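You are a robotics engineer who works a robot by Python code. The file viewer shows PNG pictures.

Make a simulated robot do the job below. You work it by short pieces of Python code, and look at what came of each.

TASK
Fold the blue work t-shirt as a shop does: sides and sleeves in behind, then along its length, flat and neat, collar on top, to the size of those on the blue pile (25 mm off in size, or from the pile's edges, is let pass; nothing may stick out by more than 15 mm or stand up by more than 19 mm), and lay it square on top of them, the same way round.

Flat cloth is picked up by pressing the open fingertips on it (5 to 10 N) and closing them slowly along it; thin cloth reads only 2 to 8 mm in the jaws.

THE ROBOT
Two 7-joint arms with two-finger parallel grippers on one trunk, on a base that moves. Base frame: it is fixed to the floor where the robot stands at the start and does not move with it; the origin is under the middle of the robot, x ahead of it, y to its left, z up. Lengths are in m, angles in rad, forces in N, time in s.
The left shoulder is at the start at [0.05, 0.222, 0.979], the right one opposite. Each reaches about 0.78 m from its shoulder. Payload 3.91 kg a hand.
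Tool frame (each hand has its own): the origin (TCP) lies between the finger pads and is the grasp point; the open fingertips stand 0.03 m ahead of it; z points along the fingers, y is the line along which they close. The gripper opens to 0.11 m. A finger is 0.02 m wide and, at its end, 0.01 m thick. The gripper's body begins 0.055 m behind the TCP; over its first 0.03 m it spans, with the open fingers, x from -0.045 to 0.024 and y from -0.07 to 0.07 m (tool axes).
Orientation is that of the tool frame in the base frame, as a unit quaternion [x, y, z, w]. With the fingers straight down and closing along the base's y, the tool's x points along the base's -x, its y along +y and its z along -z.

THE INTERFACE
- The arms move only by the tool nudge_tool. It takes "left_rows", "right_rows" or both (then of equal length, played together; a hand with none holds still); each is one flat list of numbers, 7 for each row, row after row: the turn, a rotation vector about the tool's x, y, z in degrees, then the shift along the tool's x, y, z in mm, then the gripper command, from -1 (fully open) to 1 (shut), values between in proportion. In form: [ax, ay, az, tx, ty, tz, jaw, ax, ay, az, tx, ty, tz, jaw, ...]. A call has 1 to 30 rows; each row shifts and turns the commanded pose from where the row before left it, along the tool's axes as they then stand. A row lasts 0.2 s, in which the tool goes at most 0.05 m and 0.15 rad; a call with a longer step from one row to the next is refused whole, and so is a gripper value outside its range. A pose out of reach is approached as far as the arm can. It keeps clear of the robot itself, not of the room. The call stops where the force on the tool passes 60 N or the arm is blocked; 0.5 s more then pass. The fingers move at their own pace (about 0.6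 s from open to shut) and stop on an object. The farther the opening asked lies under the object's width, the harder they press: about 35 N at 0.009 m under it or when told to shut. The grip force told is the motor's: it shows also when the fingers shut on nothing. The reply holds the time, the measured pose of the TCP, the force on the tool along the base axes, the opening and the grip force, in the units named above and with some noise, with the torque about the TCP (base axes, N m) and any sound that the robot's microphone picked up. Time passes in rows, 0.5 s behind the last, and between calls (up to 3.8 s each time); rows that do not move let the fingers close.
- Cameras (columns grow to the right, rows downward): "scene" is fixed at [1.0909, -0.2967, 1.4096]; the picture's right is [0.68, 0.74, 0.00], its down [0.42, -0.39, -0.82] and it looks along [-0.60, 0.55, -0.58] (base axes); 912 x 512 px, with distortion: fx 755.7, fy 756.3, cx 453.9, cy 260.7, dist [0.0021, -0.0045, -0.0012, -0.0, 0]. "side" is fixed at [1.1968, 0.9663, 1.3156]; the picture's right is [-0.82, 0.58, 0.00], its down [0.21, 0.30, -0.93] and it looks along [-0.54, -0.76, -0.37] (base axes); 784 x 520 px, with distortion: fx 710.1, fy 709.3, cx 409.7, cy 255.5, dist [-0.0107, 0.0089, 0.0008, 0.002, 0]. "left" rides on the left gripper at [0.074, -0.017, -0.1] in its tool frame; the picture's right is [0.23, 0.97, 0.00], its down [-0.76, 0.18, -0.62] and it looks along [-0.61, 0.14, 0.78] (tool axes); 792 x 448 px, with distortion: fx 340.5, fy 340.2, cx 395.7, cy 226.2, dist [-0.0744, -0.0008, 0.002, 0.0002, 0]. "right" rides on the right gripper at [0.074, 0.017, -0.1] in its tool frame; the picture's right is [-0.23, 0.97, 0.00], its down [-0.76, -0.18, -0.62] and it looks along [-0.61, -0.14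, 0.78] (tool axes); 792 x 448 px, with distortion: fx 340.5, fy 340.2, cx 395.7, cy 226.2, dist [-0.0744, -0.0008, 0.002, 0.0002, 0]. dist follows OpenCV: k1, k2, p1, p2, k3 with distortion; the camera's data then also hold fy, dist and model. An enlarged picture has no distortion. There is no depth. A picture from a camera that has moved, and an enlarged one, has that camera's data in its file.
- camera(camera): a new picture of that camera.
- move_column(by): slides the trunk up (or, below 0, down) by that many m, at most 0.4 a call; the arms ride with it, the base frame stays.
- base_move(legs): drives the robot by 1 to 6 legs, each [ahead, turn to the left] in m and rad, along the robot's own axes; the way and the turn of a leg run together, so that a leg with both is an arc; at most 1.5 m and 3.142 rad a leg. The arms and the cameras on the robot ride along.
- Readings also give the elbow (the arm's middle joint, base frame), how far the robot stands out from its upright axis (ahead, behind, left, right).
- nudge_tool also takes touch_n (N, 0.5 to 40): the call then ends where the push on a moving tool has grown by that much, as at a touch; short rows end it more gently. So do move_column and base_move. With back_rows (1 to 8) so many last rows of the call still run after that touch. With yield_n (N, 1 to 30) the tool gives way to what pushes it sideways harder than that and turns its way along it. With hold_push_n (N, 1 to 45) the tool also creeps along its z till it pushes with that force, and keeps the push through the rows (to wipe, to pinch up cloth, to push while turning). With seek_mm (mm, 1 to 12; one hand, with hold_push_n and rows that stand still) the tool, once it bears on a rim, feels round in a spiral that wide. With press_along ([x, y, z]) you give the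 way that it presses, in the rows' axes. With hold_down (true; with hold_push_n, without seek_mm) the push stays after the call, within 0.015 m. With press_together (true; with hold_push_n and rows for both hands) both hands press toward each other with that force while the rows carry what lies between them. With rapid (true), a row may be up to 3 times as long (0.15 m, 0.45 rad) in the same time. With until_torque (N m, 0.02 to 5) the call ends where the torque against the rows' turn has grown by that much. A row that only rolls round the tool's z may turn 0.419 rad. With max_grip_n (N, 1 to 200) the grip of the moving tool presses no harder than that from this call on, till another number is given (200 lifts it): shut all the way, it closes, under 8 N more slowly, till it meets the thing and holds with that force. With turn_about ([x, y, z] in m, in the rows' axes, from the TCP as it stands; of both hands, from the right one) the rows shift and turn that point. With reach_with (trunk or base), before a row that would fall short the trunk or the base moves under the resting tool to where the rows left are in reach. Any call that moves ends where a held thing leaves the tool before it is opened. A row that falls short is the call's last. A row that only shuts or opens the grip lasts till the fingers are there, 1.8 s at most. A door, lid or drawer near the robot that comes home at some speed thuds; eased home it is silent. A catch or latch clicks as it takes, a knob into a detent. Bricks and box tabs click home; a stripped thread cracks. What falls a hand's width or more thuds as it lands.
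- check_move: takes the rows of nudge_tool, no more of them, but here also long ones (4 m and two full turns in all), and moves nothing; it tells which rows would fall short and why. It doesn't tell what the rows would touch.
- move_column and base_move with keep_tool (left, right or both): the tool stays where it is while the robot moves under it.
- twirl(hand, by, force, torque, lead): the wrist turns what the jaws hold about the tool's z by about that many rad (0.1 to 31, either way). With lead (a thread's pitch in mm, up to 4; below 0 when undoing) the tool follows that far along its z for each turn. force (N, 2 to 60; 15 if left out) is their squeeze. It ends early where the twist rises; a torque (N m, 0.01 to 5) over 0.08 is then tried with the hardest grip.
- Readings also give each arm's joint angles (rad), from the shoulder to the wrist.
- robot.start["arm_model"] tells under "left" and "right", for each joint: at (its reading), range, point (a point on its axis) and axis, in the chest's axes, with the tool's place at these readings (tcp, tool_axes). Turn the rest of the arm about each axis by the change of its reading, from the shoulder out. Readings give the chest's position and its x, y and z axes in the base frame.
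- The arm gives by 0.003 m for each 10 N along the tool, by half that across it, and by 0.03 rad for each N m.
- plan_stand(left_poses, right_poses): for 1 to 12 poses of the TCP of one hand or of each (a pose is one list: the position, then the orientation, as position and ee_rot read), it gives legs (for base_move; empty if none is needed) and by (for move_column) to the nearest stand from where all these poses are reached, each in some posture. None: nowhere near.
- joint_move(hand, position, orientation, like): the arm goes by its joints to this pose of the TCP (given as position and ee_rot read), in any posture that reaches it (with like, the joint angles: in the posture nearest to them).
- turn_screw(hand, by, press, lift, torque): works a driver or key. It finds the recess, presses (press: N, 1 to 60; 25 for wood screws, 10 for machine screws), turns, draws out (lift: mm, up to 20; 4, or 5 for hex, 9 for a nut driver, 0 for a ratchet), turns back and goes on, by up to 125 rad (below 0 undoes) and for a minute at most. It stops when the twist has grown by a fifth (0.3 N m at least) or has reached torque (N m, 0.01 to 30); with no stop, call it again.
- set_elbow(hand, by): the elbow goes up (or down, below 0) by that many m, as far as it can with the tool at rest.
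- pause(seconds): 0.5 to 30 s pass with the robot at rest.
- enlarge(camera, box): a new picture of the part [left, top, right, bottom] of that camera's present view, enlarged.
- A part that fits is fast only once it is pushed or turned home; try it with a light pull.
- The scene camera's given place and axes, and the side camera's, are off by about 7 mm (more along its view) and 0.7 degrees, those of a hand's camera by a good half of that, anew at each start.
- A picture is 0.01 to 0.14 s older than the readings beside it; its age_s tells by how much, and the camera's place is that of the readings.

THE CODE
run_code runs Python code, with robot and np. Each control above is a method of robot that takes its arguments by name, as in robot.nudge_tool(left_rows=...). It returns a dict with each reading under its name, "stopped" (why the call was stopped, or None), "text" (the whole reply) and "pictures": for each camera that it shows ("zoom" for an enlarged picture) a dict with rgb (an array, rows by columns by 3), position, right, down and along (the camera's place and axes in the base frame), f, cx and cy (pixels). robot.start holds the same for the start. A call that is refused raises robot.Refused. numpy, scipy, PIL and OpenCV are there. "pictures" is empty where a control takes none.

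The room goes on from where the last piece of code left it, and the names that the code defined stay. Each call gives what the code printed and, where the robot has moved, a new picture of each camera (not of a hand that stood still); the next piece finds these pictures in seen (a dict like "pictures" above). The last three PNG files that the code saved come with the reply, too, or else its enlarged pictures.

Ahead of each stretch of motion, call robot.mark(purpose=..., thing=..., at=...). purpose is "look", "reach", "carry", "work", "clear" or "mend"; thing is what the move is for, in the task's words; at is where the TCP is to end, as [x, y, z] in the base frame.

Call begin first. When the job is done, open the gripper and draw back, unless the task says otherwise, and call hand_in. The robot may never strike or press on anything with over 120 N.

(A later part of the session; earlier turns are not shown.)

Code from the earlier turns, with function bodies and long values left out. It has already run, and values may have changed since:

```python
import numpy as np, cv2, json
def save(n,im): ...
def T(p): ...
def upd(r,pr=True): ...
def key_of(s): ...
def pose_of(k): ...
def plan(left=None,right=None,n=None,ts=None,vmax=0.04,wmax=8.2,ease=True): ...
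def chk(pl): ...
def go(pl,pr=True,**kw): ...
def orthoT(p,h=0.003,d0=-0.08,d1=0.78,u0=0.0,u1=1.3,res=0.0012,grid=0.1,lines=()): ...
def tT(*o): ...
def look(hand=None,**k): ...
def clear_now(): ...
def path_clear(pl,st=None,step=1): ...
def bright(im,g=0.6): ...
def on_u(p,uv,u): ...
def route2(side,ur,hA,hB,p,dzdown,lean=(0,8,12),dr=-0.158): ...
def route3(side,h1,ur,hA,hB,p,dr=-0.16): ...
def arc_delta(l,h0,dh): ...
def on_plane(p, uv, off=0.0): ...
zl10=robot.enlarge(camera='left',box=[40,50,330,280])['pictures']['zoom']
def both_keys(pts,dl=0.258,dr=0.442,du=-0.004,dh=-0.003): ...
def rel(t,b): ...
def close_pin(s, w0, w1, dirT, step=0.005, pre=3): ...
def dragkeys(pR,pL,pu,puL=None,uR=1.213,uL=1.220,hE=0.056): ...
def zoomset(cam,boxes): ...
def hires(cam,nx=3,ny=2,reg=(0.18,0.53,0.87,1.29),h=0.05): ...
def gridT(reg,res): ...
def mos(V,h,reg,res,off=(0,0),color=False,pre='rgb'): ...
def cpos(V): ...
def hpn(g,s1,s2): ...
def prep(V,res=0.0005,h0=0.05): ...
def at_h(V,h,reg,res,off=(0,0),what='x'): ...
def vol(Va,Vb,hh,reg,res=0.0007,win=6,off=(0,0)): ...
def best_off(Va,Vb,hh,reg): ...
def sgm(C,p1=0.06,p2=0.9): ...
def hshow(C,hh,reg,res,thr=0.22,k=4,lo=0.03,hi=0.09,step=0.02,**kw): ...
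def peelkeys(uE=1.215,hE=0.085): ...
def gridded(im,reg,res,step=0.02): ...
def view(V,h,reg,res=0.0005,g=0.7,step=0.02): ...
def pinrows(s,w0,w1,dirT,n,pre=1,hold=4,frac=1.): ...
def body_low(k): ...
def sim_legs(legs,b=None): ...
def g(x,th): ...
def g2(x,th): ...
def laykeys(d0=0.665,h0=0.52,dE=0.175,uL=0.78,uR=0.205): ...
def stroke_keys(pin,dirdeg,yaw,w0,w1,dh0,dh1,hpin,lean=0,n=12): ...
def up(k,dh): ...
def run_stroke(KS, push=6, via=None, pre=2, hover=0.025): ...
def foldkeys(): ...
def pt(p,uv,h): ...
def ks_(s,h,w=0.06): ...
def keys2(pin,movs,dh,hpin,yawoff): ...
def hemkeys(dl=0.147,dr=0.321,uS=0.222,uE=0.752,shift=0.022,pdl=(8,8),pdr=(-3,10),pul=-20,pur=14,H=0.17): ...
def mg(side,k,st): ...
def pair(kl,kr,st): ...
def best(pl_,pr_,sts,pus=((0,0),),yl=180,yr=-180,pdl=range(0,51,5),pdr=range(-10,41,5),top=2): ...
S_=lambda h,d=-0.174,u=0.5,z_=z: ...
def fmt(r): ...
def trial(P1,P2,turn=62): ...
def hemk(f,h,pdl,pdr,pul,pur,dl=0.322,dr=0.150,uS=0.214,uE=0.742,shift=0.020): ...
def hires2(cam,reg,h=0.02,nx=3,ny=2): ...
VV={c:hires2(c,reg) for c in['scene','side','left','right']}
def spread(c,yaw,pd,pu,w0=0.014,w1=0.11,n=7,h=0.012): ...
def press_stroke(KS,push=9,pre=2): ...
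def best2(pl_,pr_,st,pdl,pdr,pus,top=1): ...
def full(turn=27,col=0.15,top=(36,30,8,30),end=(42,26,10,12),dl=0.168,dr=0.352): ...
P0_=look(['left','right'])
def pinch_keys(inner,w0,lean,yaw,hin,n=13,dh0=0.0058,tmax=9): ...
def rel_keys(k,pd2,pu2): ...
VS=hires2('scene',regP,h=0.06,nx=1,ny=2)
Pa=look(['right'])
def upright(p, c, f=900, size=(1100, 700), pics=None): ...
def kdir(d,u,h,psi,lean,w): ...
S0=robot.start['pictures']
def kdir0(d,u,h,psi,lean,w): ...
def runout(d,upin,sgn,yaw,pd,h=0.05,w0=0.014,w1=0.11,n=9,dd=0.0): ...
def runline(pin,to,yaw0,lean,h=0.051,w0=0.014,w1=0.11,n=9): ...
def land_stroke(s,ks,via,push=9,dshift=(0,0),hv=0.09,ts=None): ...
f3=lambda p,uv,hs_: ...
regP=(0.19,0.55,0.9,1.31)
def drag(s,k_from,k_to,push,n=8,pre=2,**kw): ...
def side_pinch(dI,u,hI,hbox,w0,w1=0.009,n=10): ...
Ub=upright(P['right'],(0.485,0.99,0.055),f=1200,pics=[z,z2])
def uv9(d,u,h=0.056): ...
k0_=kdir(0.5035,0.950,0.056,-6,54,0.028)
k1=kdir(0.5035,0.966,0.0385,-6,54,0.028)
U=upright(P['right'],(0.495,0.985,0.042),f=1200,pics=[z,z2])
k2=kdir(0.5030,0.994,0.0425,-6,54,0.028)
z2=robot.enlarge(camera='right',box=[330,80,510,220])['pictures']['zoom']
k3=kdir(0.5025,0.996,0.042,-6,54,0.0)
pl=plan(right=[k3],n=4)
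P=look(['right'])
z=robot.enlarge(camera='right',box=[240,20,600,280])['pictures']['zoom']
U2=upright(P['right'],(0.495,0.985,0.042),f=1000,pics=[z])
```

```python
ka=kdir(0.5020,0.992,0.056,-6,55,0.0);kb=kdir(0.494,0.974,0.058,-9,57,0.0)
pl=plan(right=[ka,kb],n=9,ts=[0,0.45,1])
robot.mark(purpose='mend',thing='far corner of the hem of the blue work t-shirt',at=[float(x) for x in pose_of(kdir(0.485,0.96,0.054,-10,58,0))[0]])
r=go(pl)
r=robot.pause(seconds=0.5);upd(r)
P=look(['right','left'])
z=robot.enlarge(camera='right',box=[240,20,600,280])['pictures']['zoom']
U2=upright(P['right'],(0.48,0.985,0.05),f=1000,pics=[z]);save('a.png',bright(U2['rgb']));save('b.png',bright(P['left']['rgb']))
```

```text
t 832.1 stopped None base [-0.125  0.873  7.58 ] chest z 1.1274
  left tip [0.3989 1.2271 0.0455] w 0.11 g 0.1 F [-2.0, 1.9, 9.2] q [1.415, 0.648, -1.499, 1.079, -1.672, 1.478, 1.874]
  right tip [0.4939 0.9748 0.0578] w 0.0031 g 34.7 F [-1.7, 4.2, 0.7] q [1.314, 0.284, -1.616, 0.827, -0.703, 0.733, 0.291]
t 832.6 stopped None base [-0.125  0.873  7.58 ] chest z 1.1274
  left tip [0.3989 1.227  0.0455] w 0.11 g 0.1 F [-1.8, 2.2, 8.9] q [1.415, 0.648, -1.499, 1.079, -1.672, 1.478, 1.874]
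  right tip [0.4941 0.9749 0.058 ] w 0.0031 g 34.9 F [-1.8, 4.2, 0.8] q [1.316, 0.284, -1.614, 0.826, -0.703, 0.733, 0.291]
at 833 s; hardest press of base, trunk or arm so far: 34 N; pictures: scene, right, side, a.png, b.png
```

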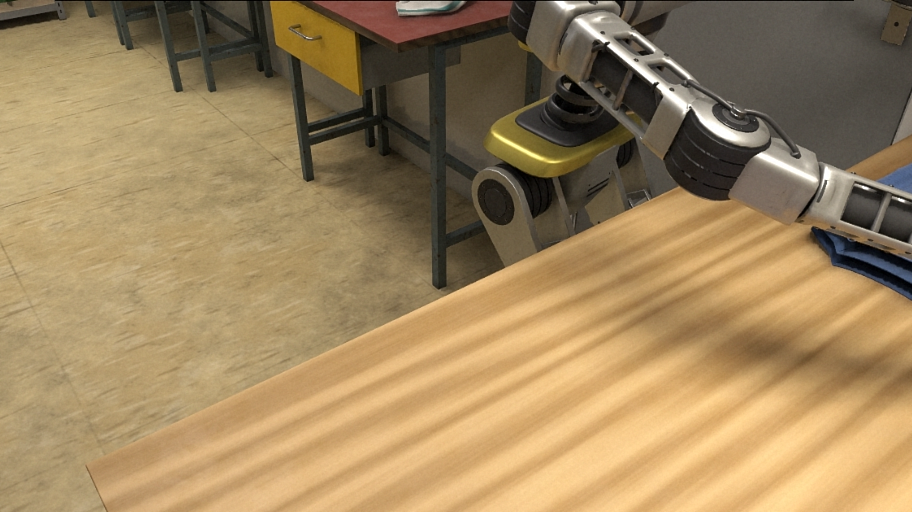

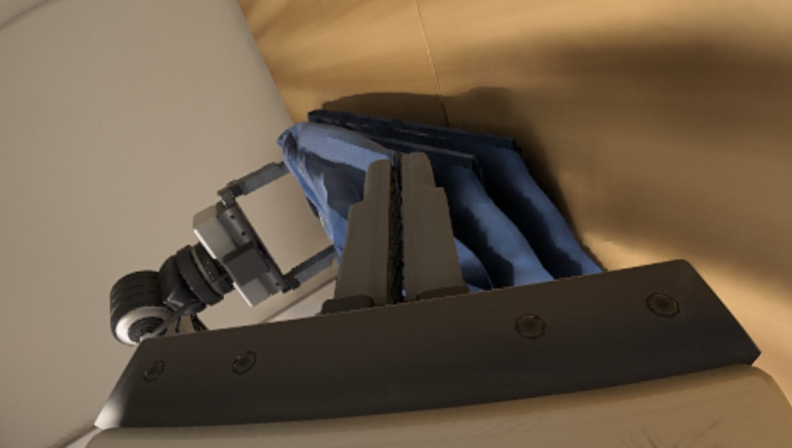

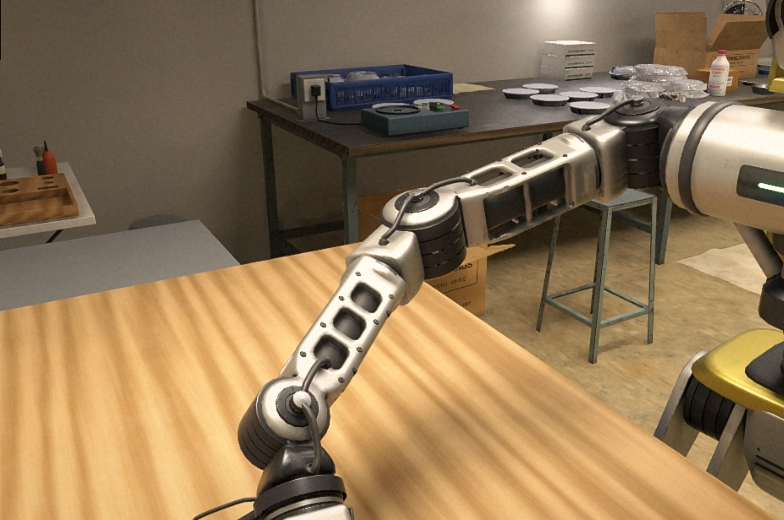

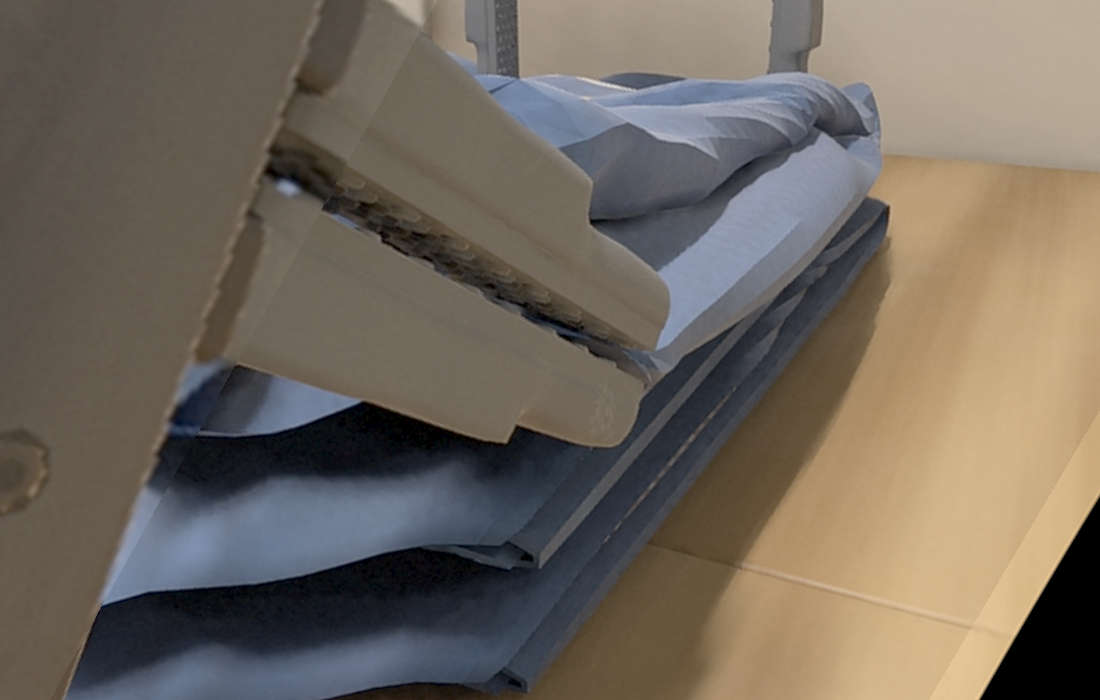

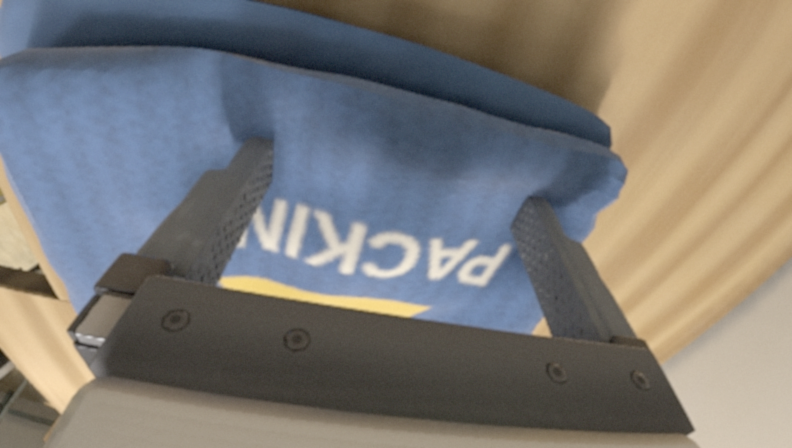

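```python
kc=kdir(0.483,0.958,0.056,-10,58,0.0)
pl=plan(right=[kc],n=6);print(body_low(kc));r=go(pl)
P=look(['right','left'])
z=robot.enlarge(camera='right',box=[240,20,600,280])['pictures']['zoom']
U2=upright(P['right'],(0.47,0.975,0.05),f=1000,pics=[z]);save('a.png',bright(U2['rgb']));save('b.png',bright(P['left']['rgb']))
zs=robot.enlarge(camera='scene',box=[790,170,912,290])['pictures']['zoom']
save('c.png',bright(zs['rgb']))
```

```text
[0.42  0.858 0.042]
t 834.4 stopped None base [-0.125  0.873  7.58 ] chest z 1.1274
  left tip [0.3989 1.2265 0.0455] w 0.1097 g 0.1 F [-2.2, 1.4, 9.0] q [1.415, 0.648, -1.499, 1.079, -1.67, 1.478, 1.873]
  right tip [0.4826 0.9584 0.0557] w 0.0031 g 34.7 F [-2.2, 6.3, 0.7] q [1.297, 0.387, -1.616, 0.981, -0.709, 0.656, 0.314]
at 834 s; hardest press of base, trunk or arm so far: 34 N; pictures: scene, right, side, a.png, b.png, c.png
```

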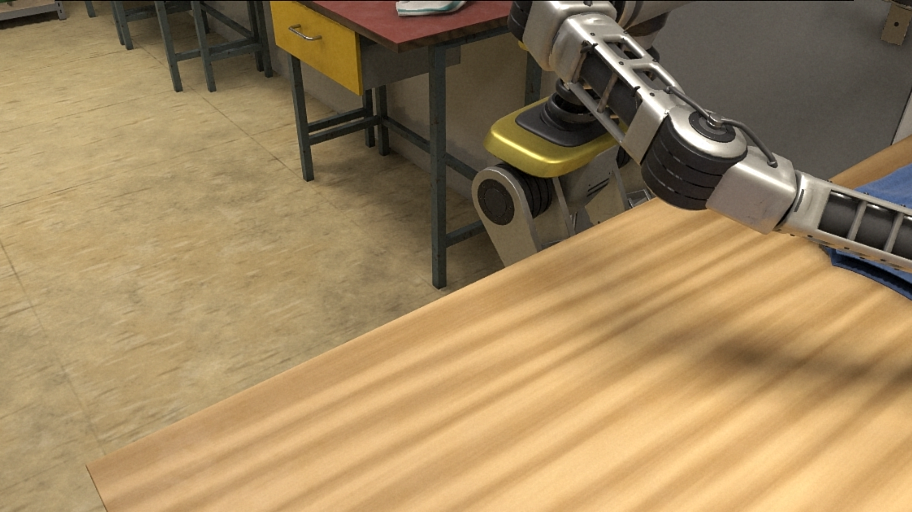

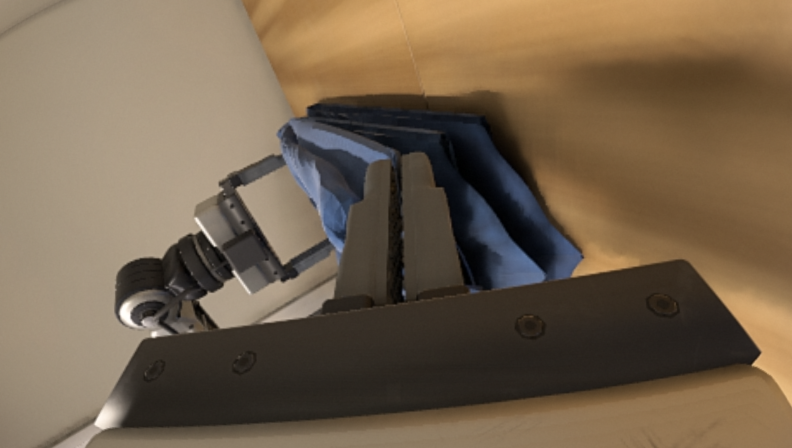

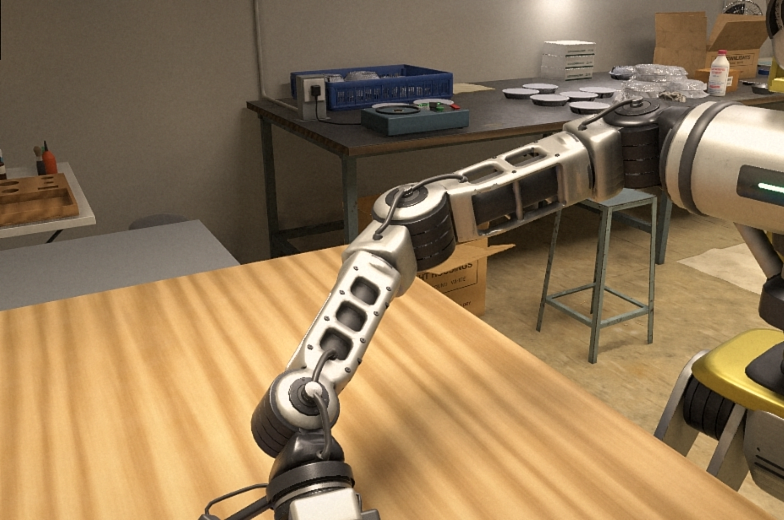

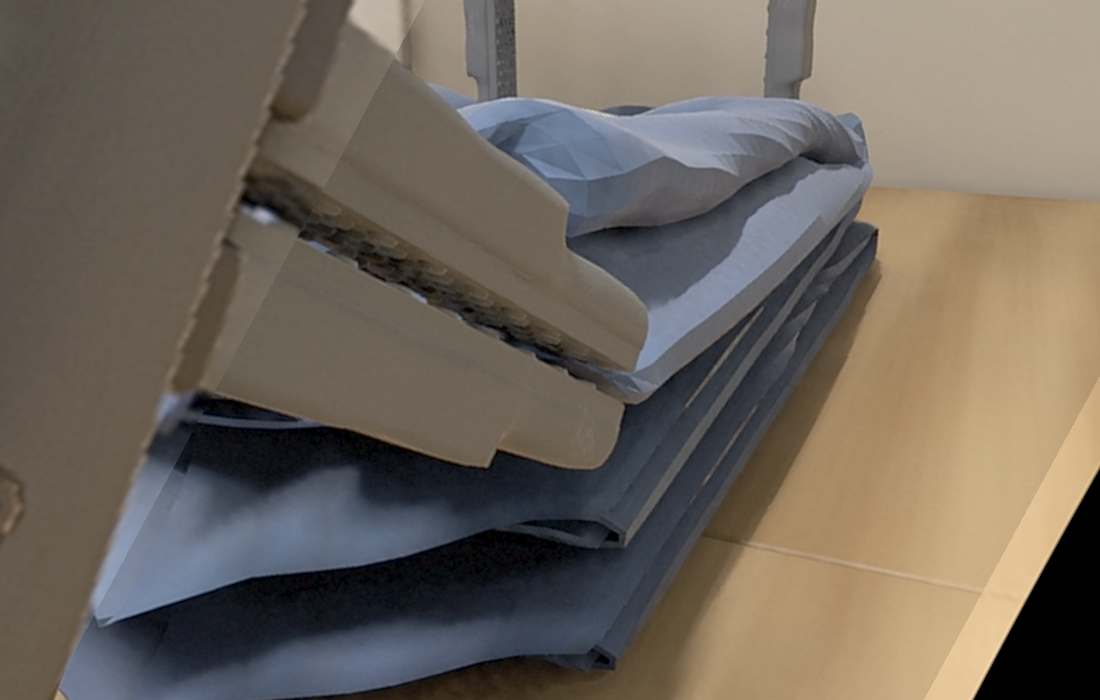

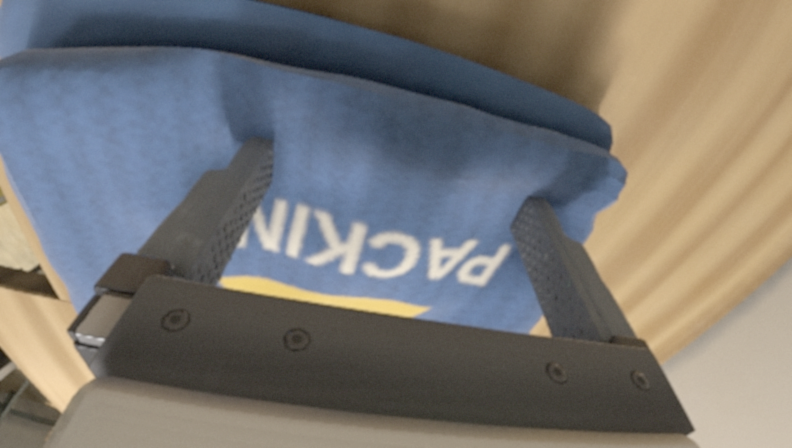

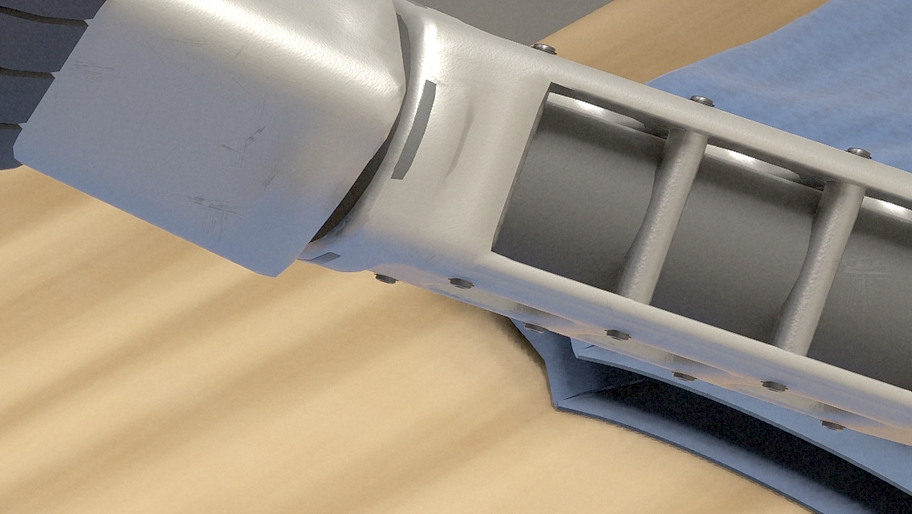

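```python
kd=kdir(0.4825,0.959,0.0530,-10,58,0.0)
pl=plan(right=[kd],n=2);r=go(pl,pr=False)
ke=kdir(0.4833,0.963,0.0595,-10,58,0.018);kf=kdir(0.476,0.915,0.063,-10,57,0.02);kg=kdir(0.474,0.912,0.092,-10,55,0.036)
robot.mark(purpose='clear',thing='far corner of the hem of the blue work t-shirt',at=[float(x) for x in pose_of(kg)[0]])
p2=plan(right=[ke,kf,kg],n=14,ts=[0,0.3,0.72,1]);chk(p2)
r=go(p2)
P=look(['right'])
z=robot.enlarge(camera='right',box=[240,20,600,280])['pictures']['zoom']
z2=robot.enlarge(camera='right',box=[330,80,510,240])['pictures']['zoom']
Ub=upright(P['right'],(0.46,0.97,0.06),f=1200,pics=[z,z2]);save('a.png',bright(Ub['rgb']))
zs=robot.enlarge(camera='scene',box=[790,170,912,290])['pictures']['zoom']
save('c.png',bright(zs['rgb']))
```

```text
check 14 every row is in reach
t 838.1 stopped None base [-0.125  0.873  7.58 ] chest z 1.1274
  left tip [0.3986 1.2266 0.0456] w 0.1097 g 0.1 F [-2.3, 1.7, 8.4] q [1.415, 0.648, -1.499, 1.079, -1.67, 1.478, 1.873]
  right tip [0.4739 0.9111 0.0921] w 0.0363 g 0.0 F [-1.8, 4.1, -0.3] q [1.415, 0.552, -1.677, 1.175, -0.761, 0.691, 0.438]
at 838 s; hardest press of base, trunk or arm so far: 34 N; pictures: scene, right, side, a.png, c.png
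```

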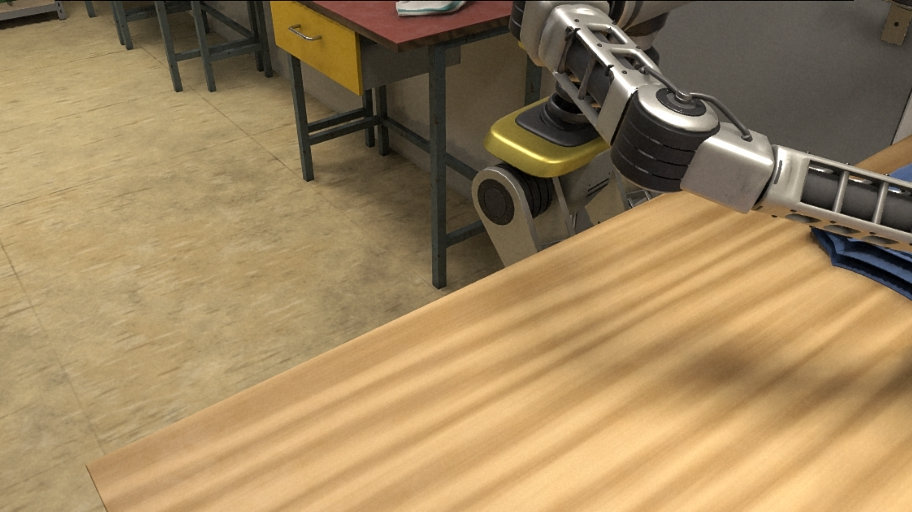

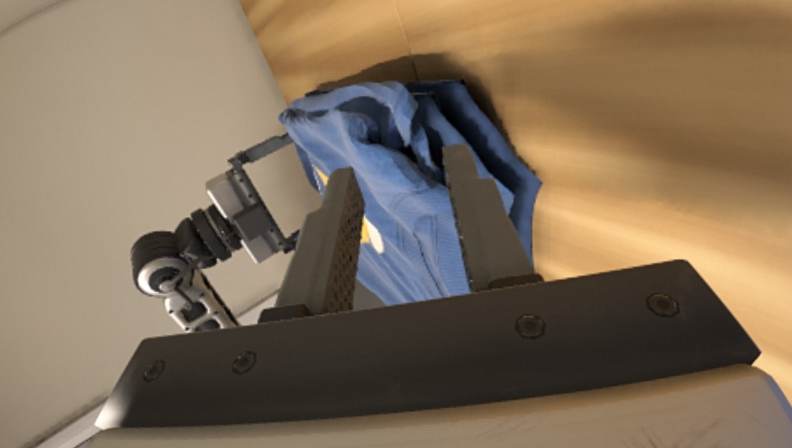

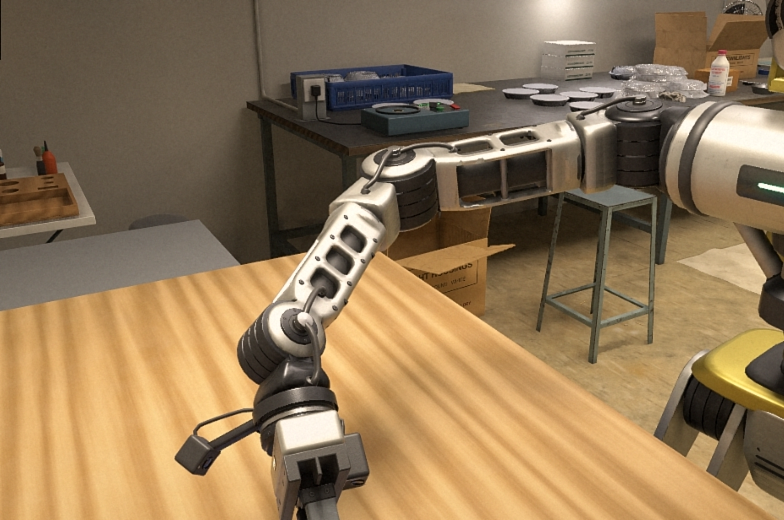

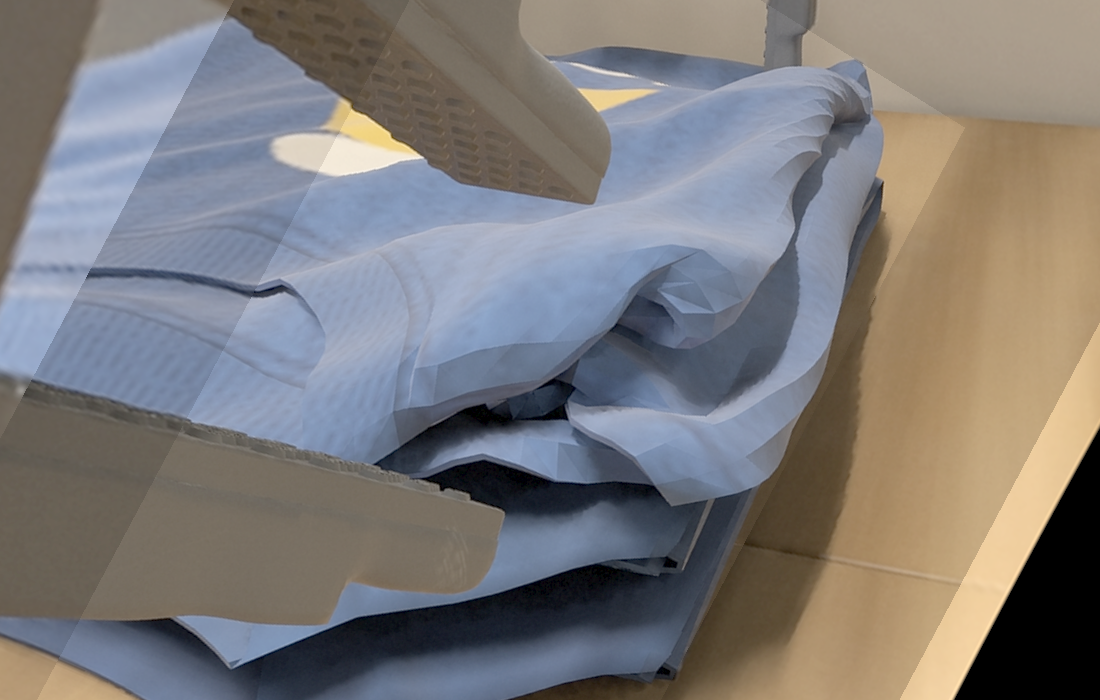

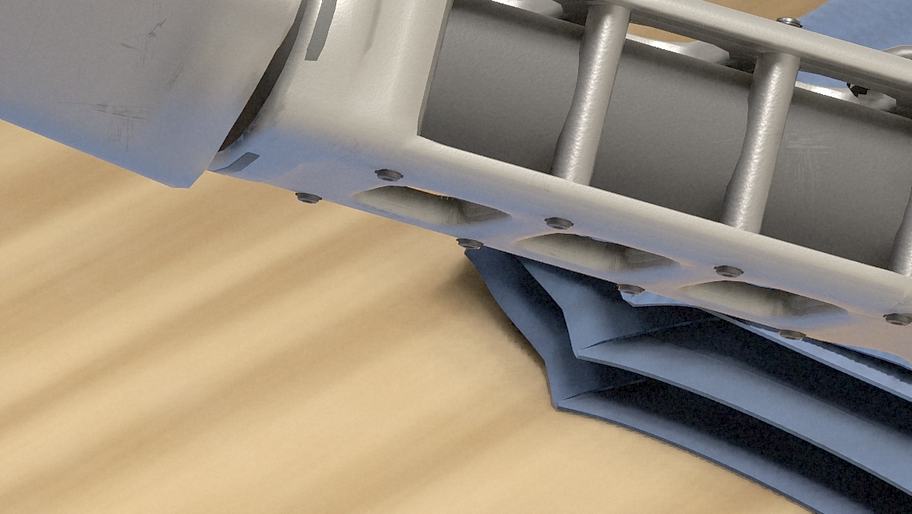

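```python
for nm,uv,hs_ in [('hem corner',(672,505),(0.038,0.042,0.046,0.05)),('hem outer',(780,468),(0.038,0.042,0.046)),('hem outer2',(830,350),(0.042,0.046,0.05)),('hem outer3',(880,170),(0.042,0.046,0.05)),('hem edge',(540,480),(0.041,0.045)),('collar corner',(720,325),(0.06,0.066,0.072)),('collar arch',(660,270),(0.072,0.078,0.084)),('seam',(520,392),(0.06,0.066,0.072)),('band end',(395,410),(0.06,0.066)),('pile corner top',(683,570),(0.0206,)),('pile corner low',(674,678),(0.002,)),('pile far tip',(233,666),(0.02,0.023))]:
    print(nm,f3(Ub,uv,hs_))
print(T(np.array(Ub['position'])))
for nm,uv,hs_ in [('pile tip top',(578,358),(0.023,)),('pile tip low',(558,408),(0.007,))]: print(nm,f3(zs,uv,hs_))
```

```text
hem corner [(0.486, 0.961, 0.038), (0.487, 0.955, 0.042), (0.489, 0.949, 0.046), (0.49, 0.943, 0.05)]
hem outer [(0.502, 0.98, 0.038), (0.503, 0.973, 0.042), (0.503, 0.966, 0.046)]
hem outer2 [(0.504, 1.026, 0.042), (0.505, 1.017, 0.046), (0.506, 1.009, 0.05)]
hem outer3 [(0.501, 1.167, 0.042), (0.502, 1.153, 0.046), (0.503, 1.139, 0.05)]
hem edge [(0.463, 0.956, 0.041), (0.465, 0.95, 0.045)]
collar corner [(0.487, 0.991, 0.06), (0.489, 0.978, 0.066), (0.492, 0.965, 0.072)]
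collar arch [(0.476, 0.985, 0.072), (0.48, 0.971, 0.078), (0.483, 0.956, 0.084)]
seam [(0.461, 0.953, 0.06), (0.465, 0.942, 0.066), (0.469, 0.931, 0.072)]
band end [(0.444, 0.94, 0.06), (0.449, 0.93, 0.066)]
pile corner top [(0.487, 0.967, 0.021)]
pile corner low [(0.489, 0.958, 0.002)]
pile far tip [(0.423, 0.916, 0.02), (0.425, 0.913, 0.023)]
[0.52594016 0.78450303 0.1532    ]
pile tip top [(0.271, 0.921, 0.023)]
pile tip low [(0.273, 0.915, 0.007)]
at 838 s; hardest press of base, trunk or arm so far: 34 N; pictures: none, as the robot has not moved
```

```python
ims=[]
cands={'VS':VS['base'],'P0_':P0_.get('scene'),'Pa':Pa.get('scene'),'VVs':VV.get('side')}
for k,v in list(globals().items()):
    if isinstance(v,dict) and 'rgb' in v and 'position' in v:
        c=T(np.array(v['position']))
        if c[1]<0.85 or c[0]>0.6: cands.setdefault(k,v)
print(list(cands))
for k,p in cands.items():
    if p is None: continue
    p=p.get('base',p)
    im=cv2.resize(bright(p['rgb']),(228,128));cv2.putText(im,k,(3,14),0,0.5,(255,0,0),2);ims.append(im)
while len(ims)%6: ims.append(ims[-1]*0)
save('a.png',np.vstack([np.hstack(ims[i:i+6]) for i in range(0,len(ims),6)]))
```

```text
['VS', 'P0_', 'Pa', 'VVs', 'p', 'sd', 'lf', 'rt', 'z', 'z2', 'B', 'zl', 'zs', 'zt', 'zu', 'zv', 'zp', 'Za', 'Zb', 'Zc', 'Zd', 'Ze', 'c2', 'c3', 'Z1', 'Z2', 's0', 'd0_', 'l0', 'r0', 'zp2', 'zs4', 'zd4', 'zl4', 'zr4', 'zs5', 'zd5', 'zs6', 'zs7', 'zd7', 'zd8', 'zs8', 'z2_', 'z3_', 'z4_', 'z5_', 'zd9', 'zs9', 'D_', 'zp3', 'zs10', 'zd10', 'zl10', 'zl13', 'zr13', 'zd14', 'pre_', 'zr', 'zsV', 'zsW', 'zsB2', 'zd', 'zs2', 'zsK', 'zdK', 'zlK', 'z5', 'z6', 'z2o', 'Ub', 'U', 'U2', 'Ug_', 'zs0']
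at 838 s; hardest press of base, trunk or arm so far: 34 N; pictures: a.png
```

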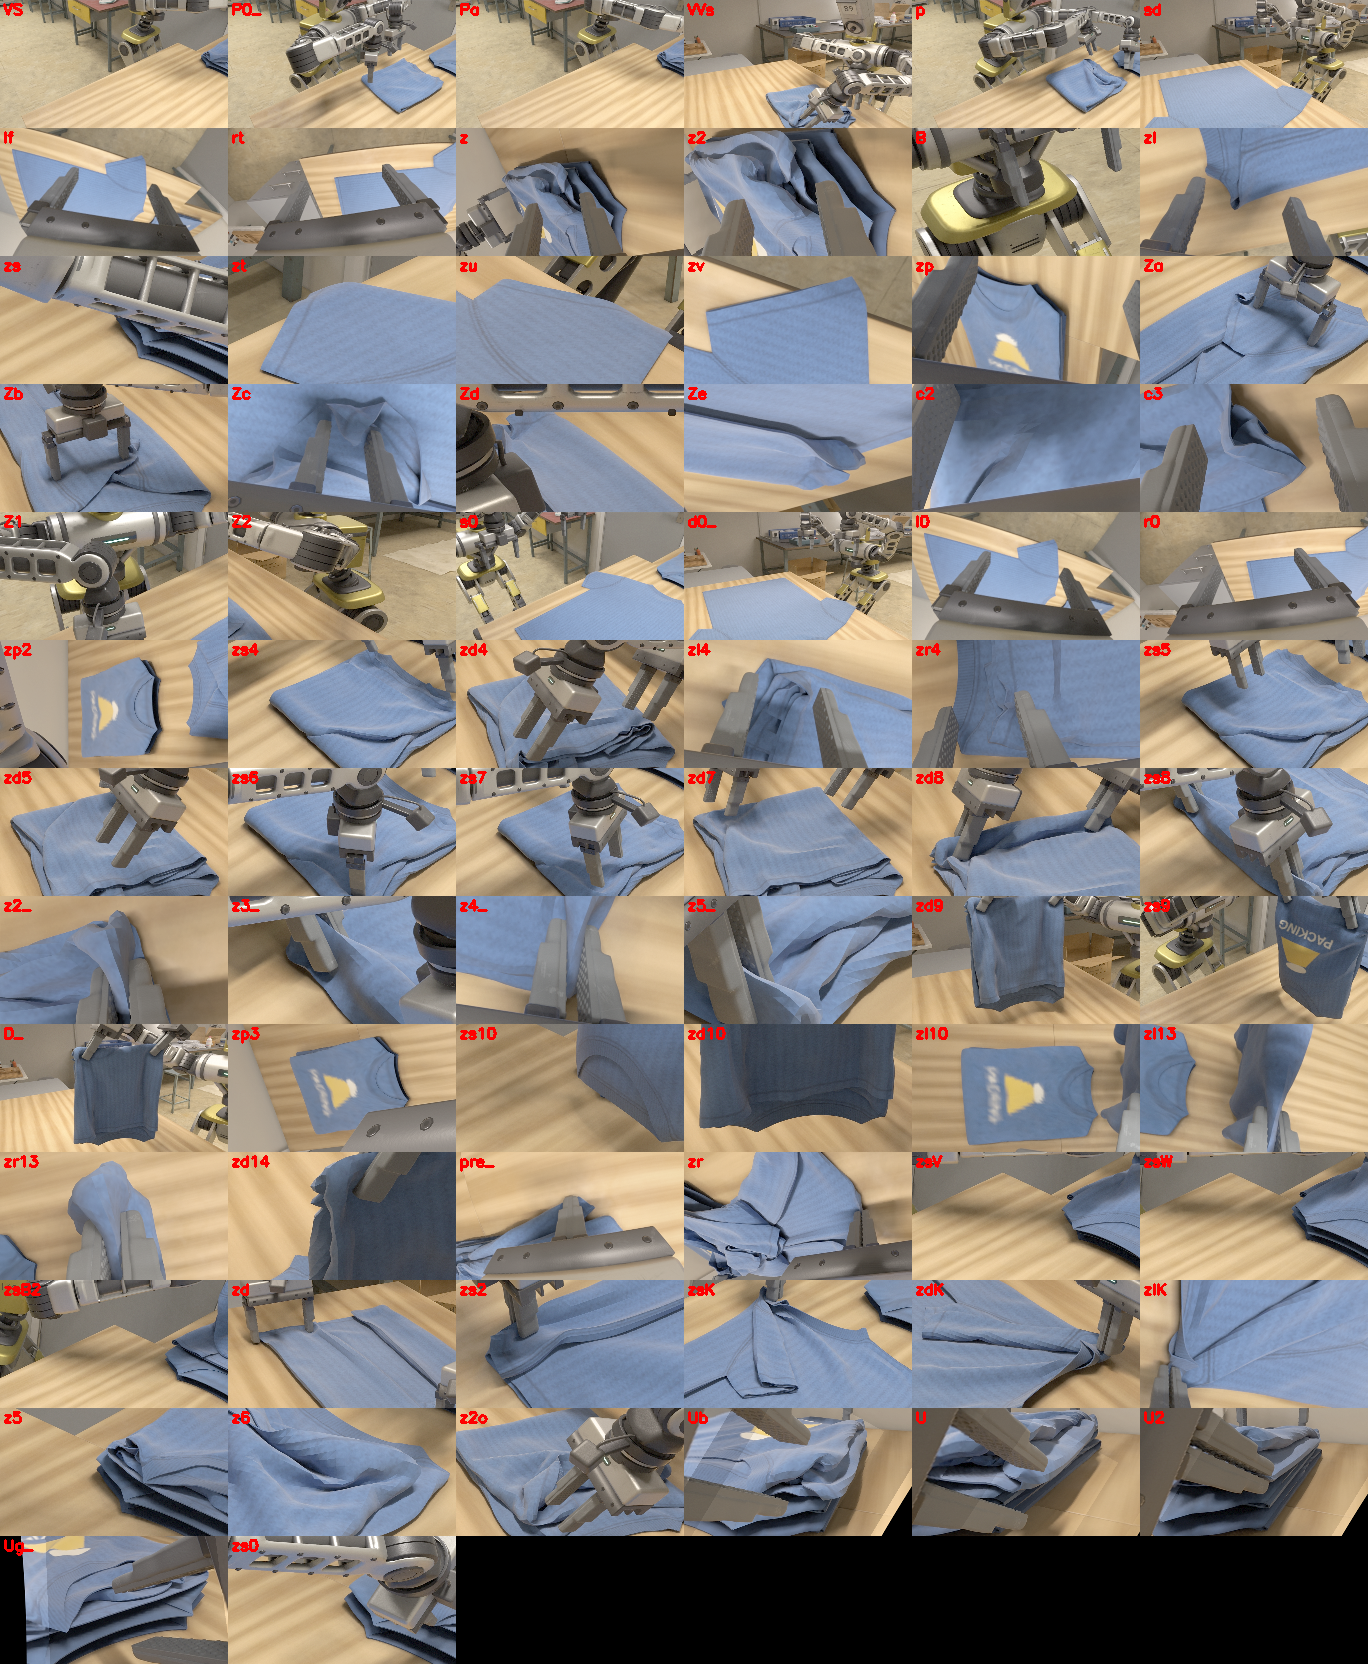

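```python
reg=(0.05,0.45,0.42,0.9)
out=[]
for cam in ('scene','side'):
    p=P0_[cam];p=p.get('base',p)
    out.append(gridded(bright(orthoT(p,0.016,*reg,res=0.0008,grid=0)),reg,0.0008,0.02))
save('a.png',np.hstack(out))
p=P0_['scene'];save('b.png',cv2.resize(bright(p['rgb'][220:470,520:912]),None,fx=2.5,fy=2.5,interpolation=cv2.INTER_CUBIC))
print(list(P0_.keys()))
reg=(0.17,0.53,0.86,1.29)
save('c.png',gridded(bright(orthoT(zl10,0.036,*reg,res=0.0005,grid=0)),reg,0.0005));print(T(np.array(zl10['position'])))
```

```text
['scene', 'side', 'left', 'right']
[0.23169772 0.83292532 0.5532    ]
at 838 s; hardest press of base, trunk or arm so far: 34 N; pictures: a.png, b.png, c.png
```

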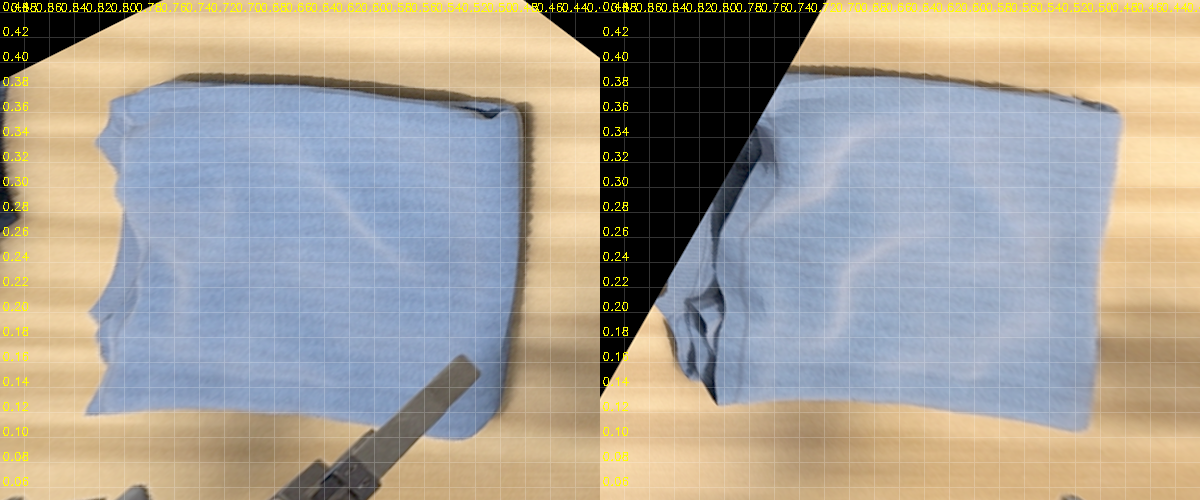

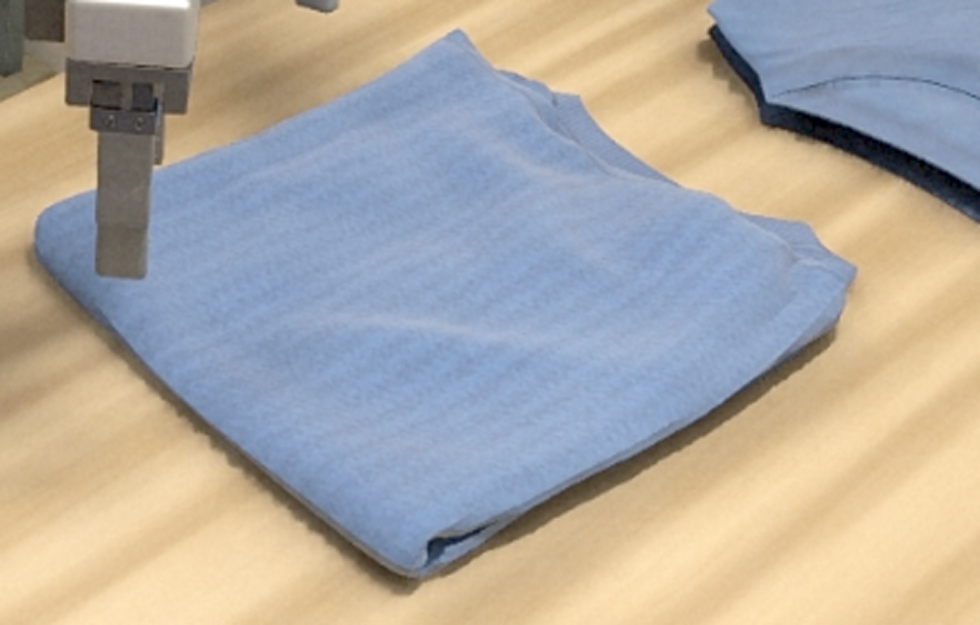

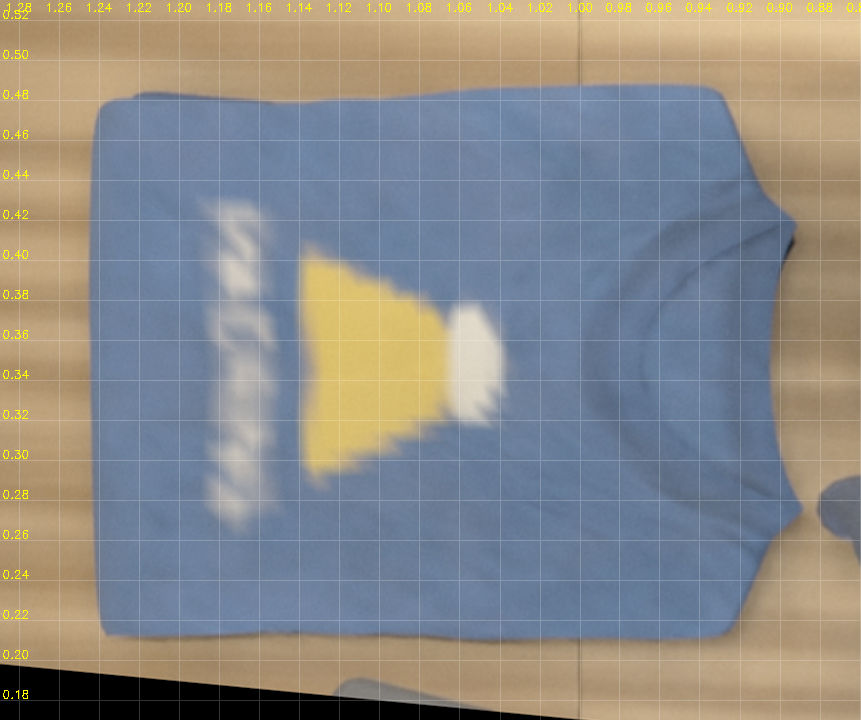

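```python
reg=(0.05,0.45,0.05,0.92)
out=[]
for nme in ('PO2','PV2'):
  row=[]
  for cam in ('scene','side'):
    p=globals()[nme][cam];p=p.get('base',p)
    row.append(gridded(bright(orthoT(p,0.006,*reg,res=0.00125,grid=0)),reg,0.00125,0.05))
  out.append(np.hstack(row))
row=[]
for cam in ('left','right'):
    row.append(gridded(bright(orthoT(S0[cam],0.003,*reg,res=0.00125,grid=0)),reg,0.00125,0.05))
out.append(np.hstack(row))
save('a.png',np.vstack(out))
```

```text
at 838 s; hardest press of base, trunk or arm so far: 34 N; pictures: a.png
```

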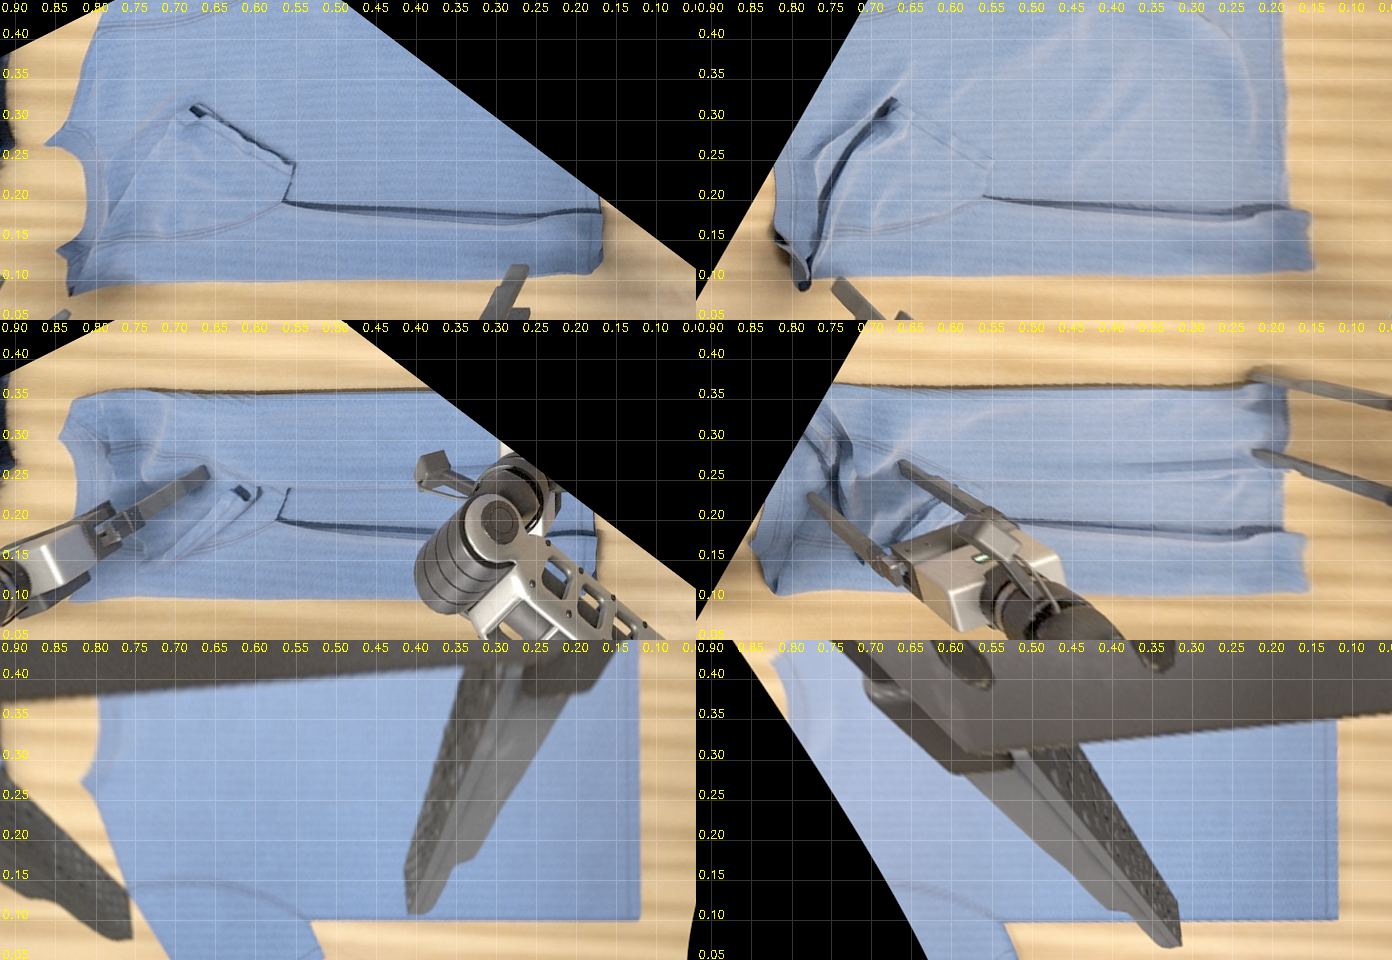

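```python
def side_pinch(dI,u,hI,hbox,w0,w1=0.009,n=10,yaw=-90):
    out=[]
    for w in np.linspace(w0,w1,n+1):
        s=(hI-hbox)/(w+0.01);th=np.arcsin(s)
        out.append([dI-w*np.cos(th)/2,u,hI-w*s/2,yaw,np.degrees(th),0,w])
    return out
ks=side_pinch(0.252,1.125,0.047,0.0412,0.042,yaw=270)
k0=key_of('left')
kmid=[0.33,1.2,0.135,270,3,0,0.08]
pl=plan(left=[up(k0,0.05),kmid],ts=[0,0.5,1],n=8);chk(pl)
robot.mark(purpose='mend',thing='near side of the blue work t-shirt',at=[float(x) for x in pose_of(ks[0])[0]])
r=go(pl,pr=False)
V10=hires2('left',regP,h=0.055)
pl=plan(left=[up(ks[0],0.055)],n=7);chk(pl);print(path_clear(pl)[-1]);r=go(pl);print('elbow',T(np.array(r['left_elbow'])))
V11=hires2('left',regP,h=0.055)
reg=(0.19,0.54,0.9,1.3)
save('a.png',gridded(bright(mos(V10,0.054,reg,0.0004).astype(np.uint8)),reg,0.0004))
reg=(0.18,0.32,0.9,1.3)
save('b.png',gridded(bright(mos(V11,0.05,reg,0.0004).astype(np.uint8)),reg,0.0004));print(T(np.array(V11['base']['position'])),T(np.array(V10['base']['position'])))
P=look(['right'])
z=robot.enlarge(camera='right',box=[240,20,600,280])['pictures']['zoom']
z2=robot.enlarge(camera='right',box=[270,60,470,200])['pictures']['zoom']
Ub=upright(P['right'],(0.46,0.97,0.06),f=1200,pics=[z,z2]);save('c.png',bright(Ub['rgb']))
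```

```text
check 8 every row is in reach
check 7 every row is in reach
(0.26, 'body-body')
t 842.0 stopped None base [-0.125  0.873  7.58 ] chest z 1.1266
  left tip [0.2305 1.1251 0.0999] w 0.0418 g 0.0 F [-0.9, 0.9, 0.0] q [1.468, 1.0, -1.477, 2.149, -1.709, 1.546, 2.581]
  right tip [0.4746 0.9113 0.0917] w 0.0363 g 0.1 F [-2.3, 3.4, 0.2] q [1.417, 0.552, -1.677, 1.173, -0.761, 0.693, 0.438]
elbow [0.03738612 1.35872202 0.309     ]
[0.19861606 1.20004323 0.2275    ] [0.30641176 1.27564309 0.261     ]
at 842 s; hardest press of base, trunk or arm so far: 34 N; pictures: scene, left, side, a.png, b.png, c.png
```

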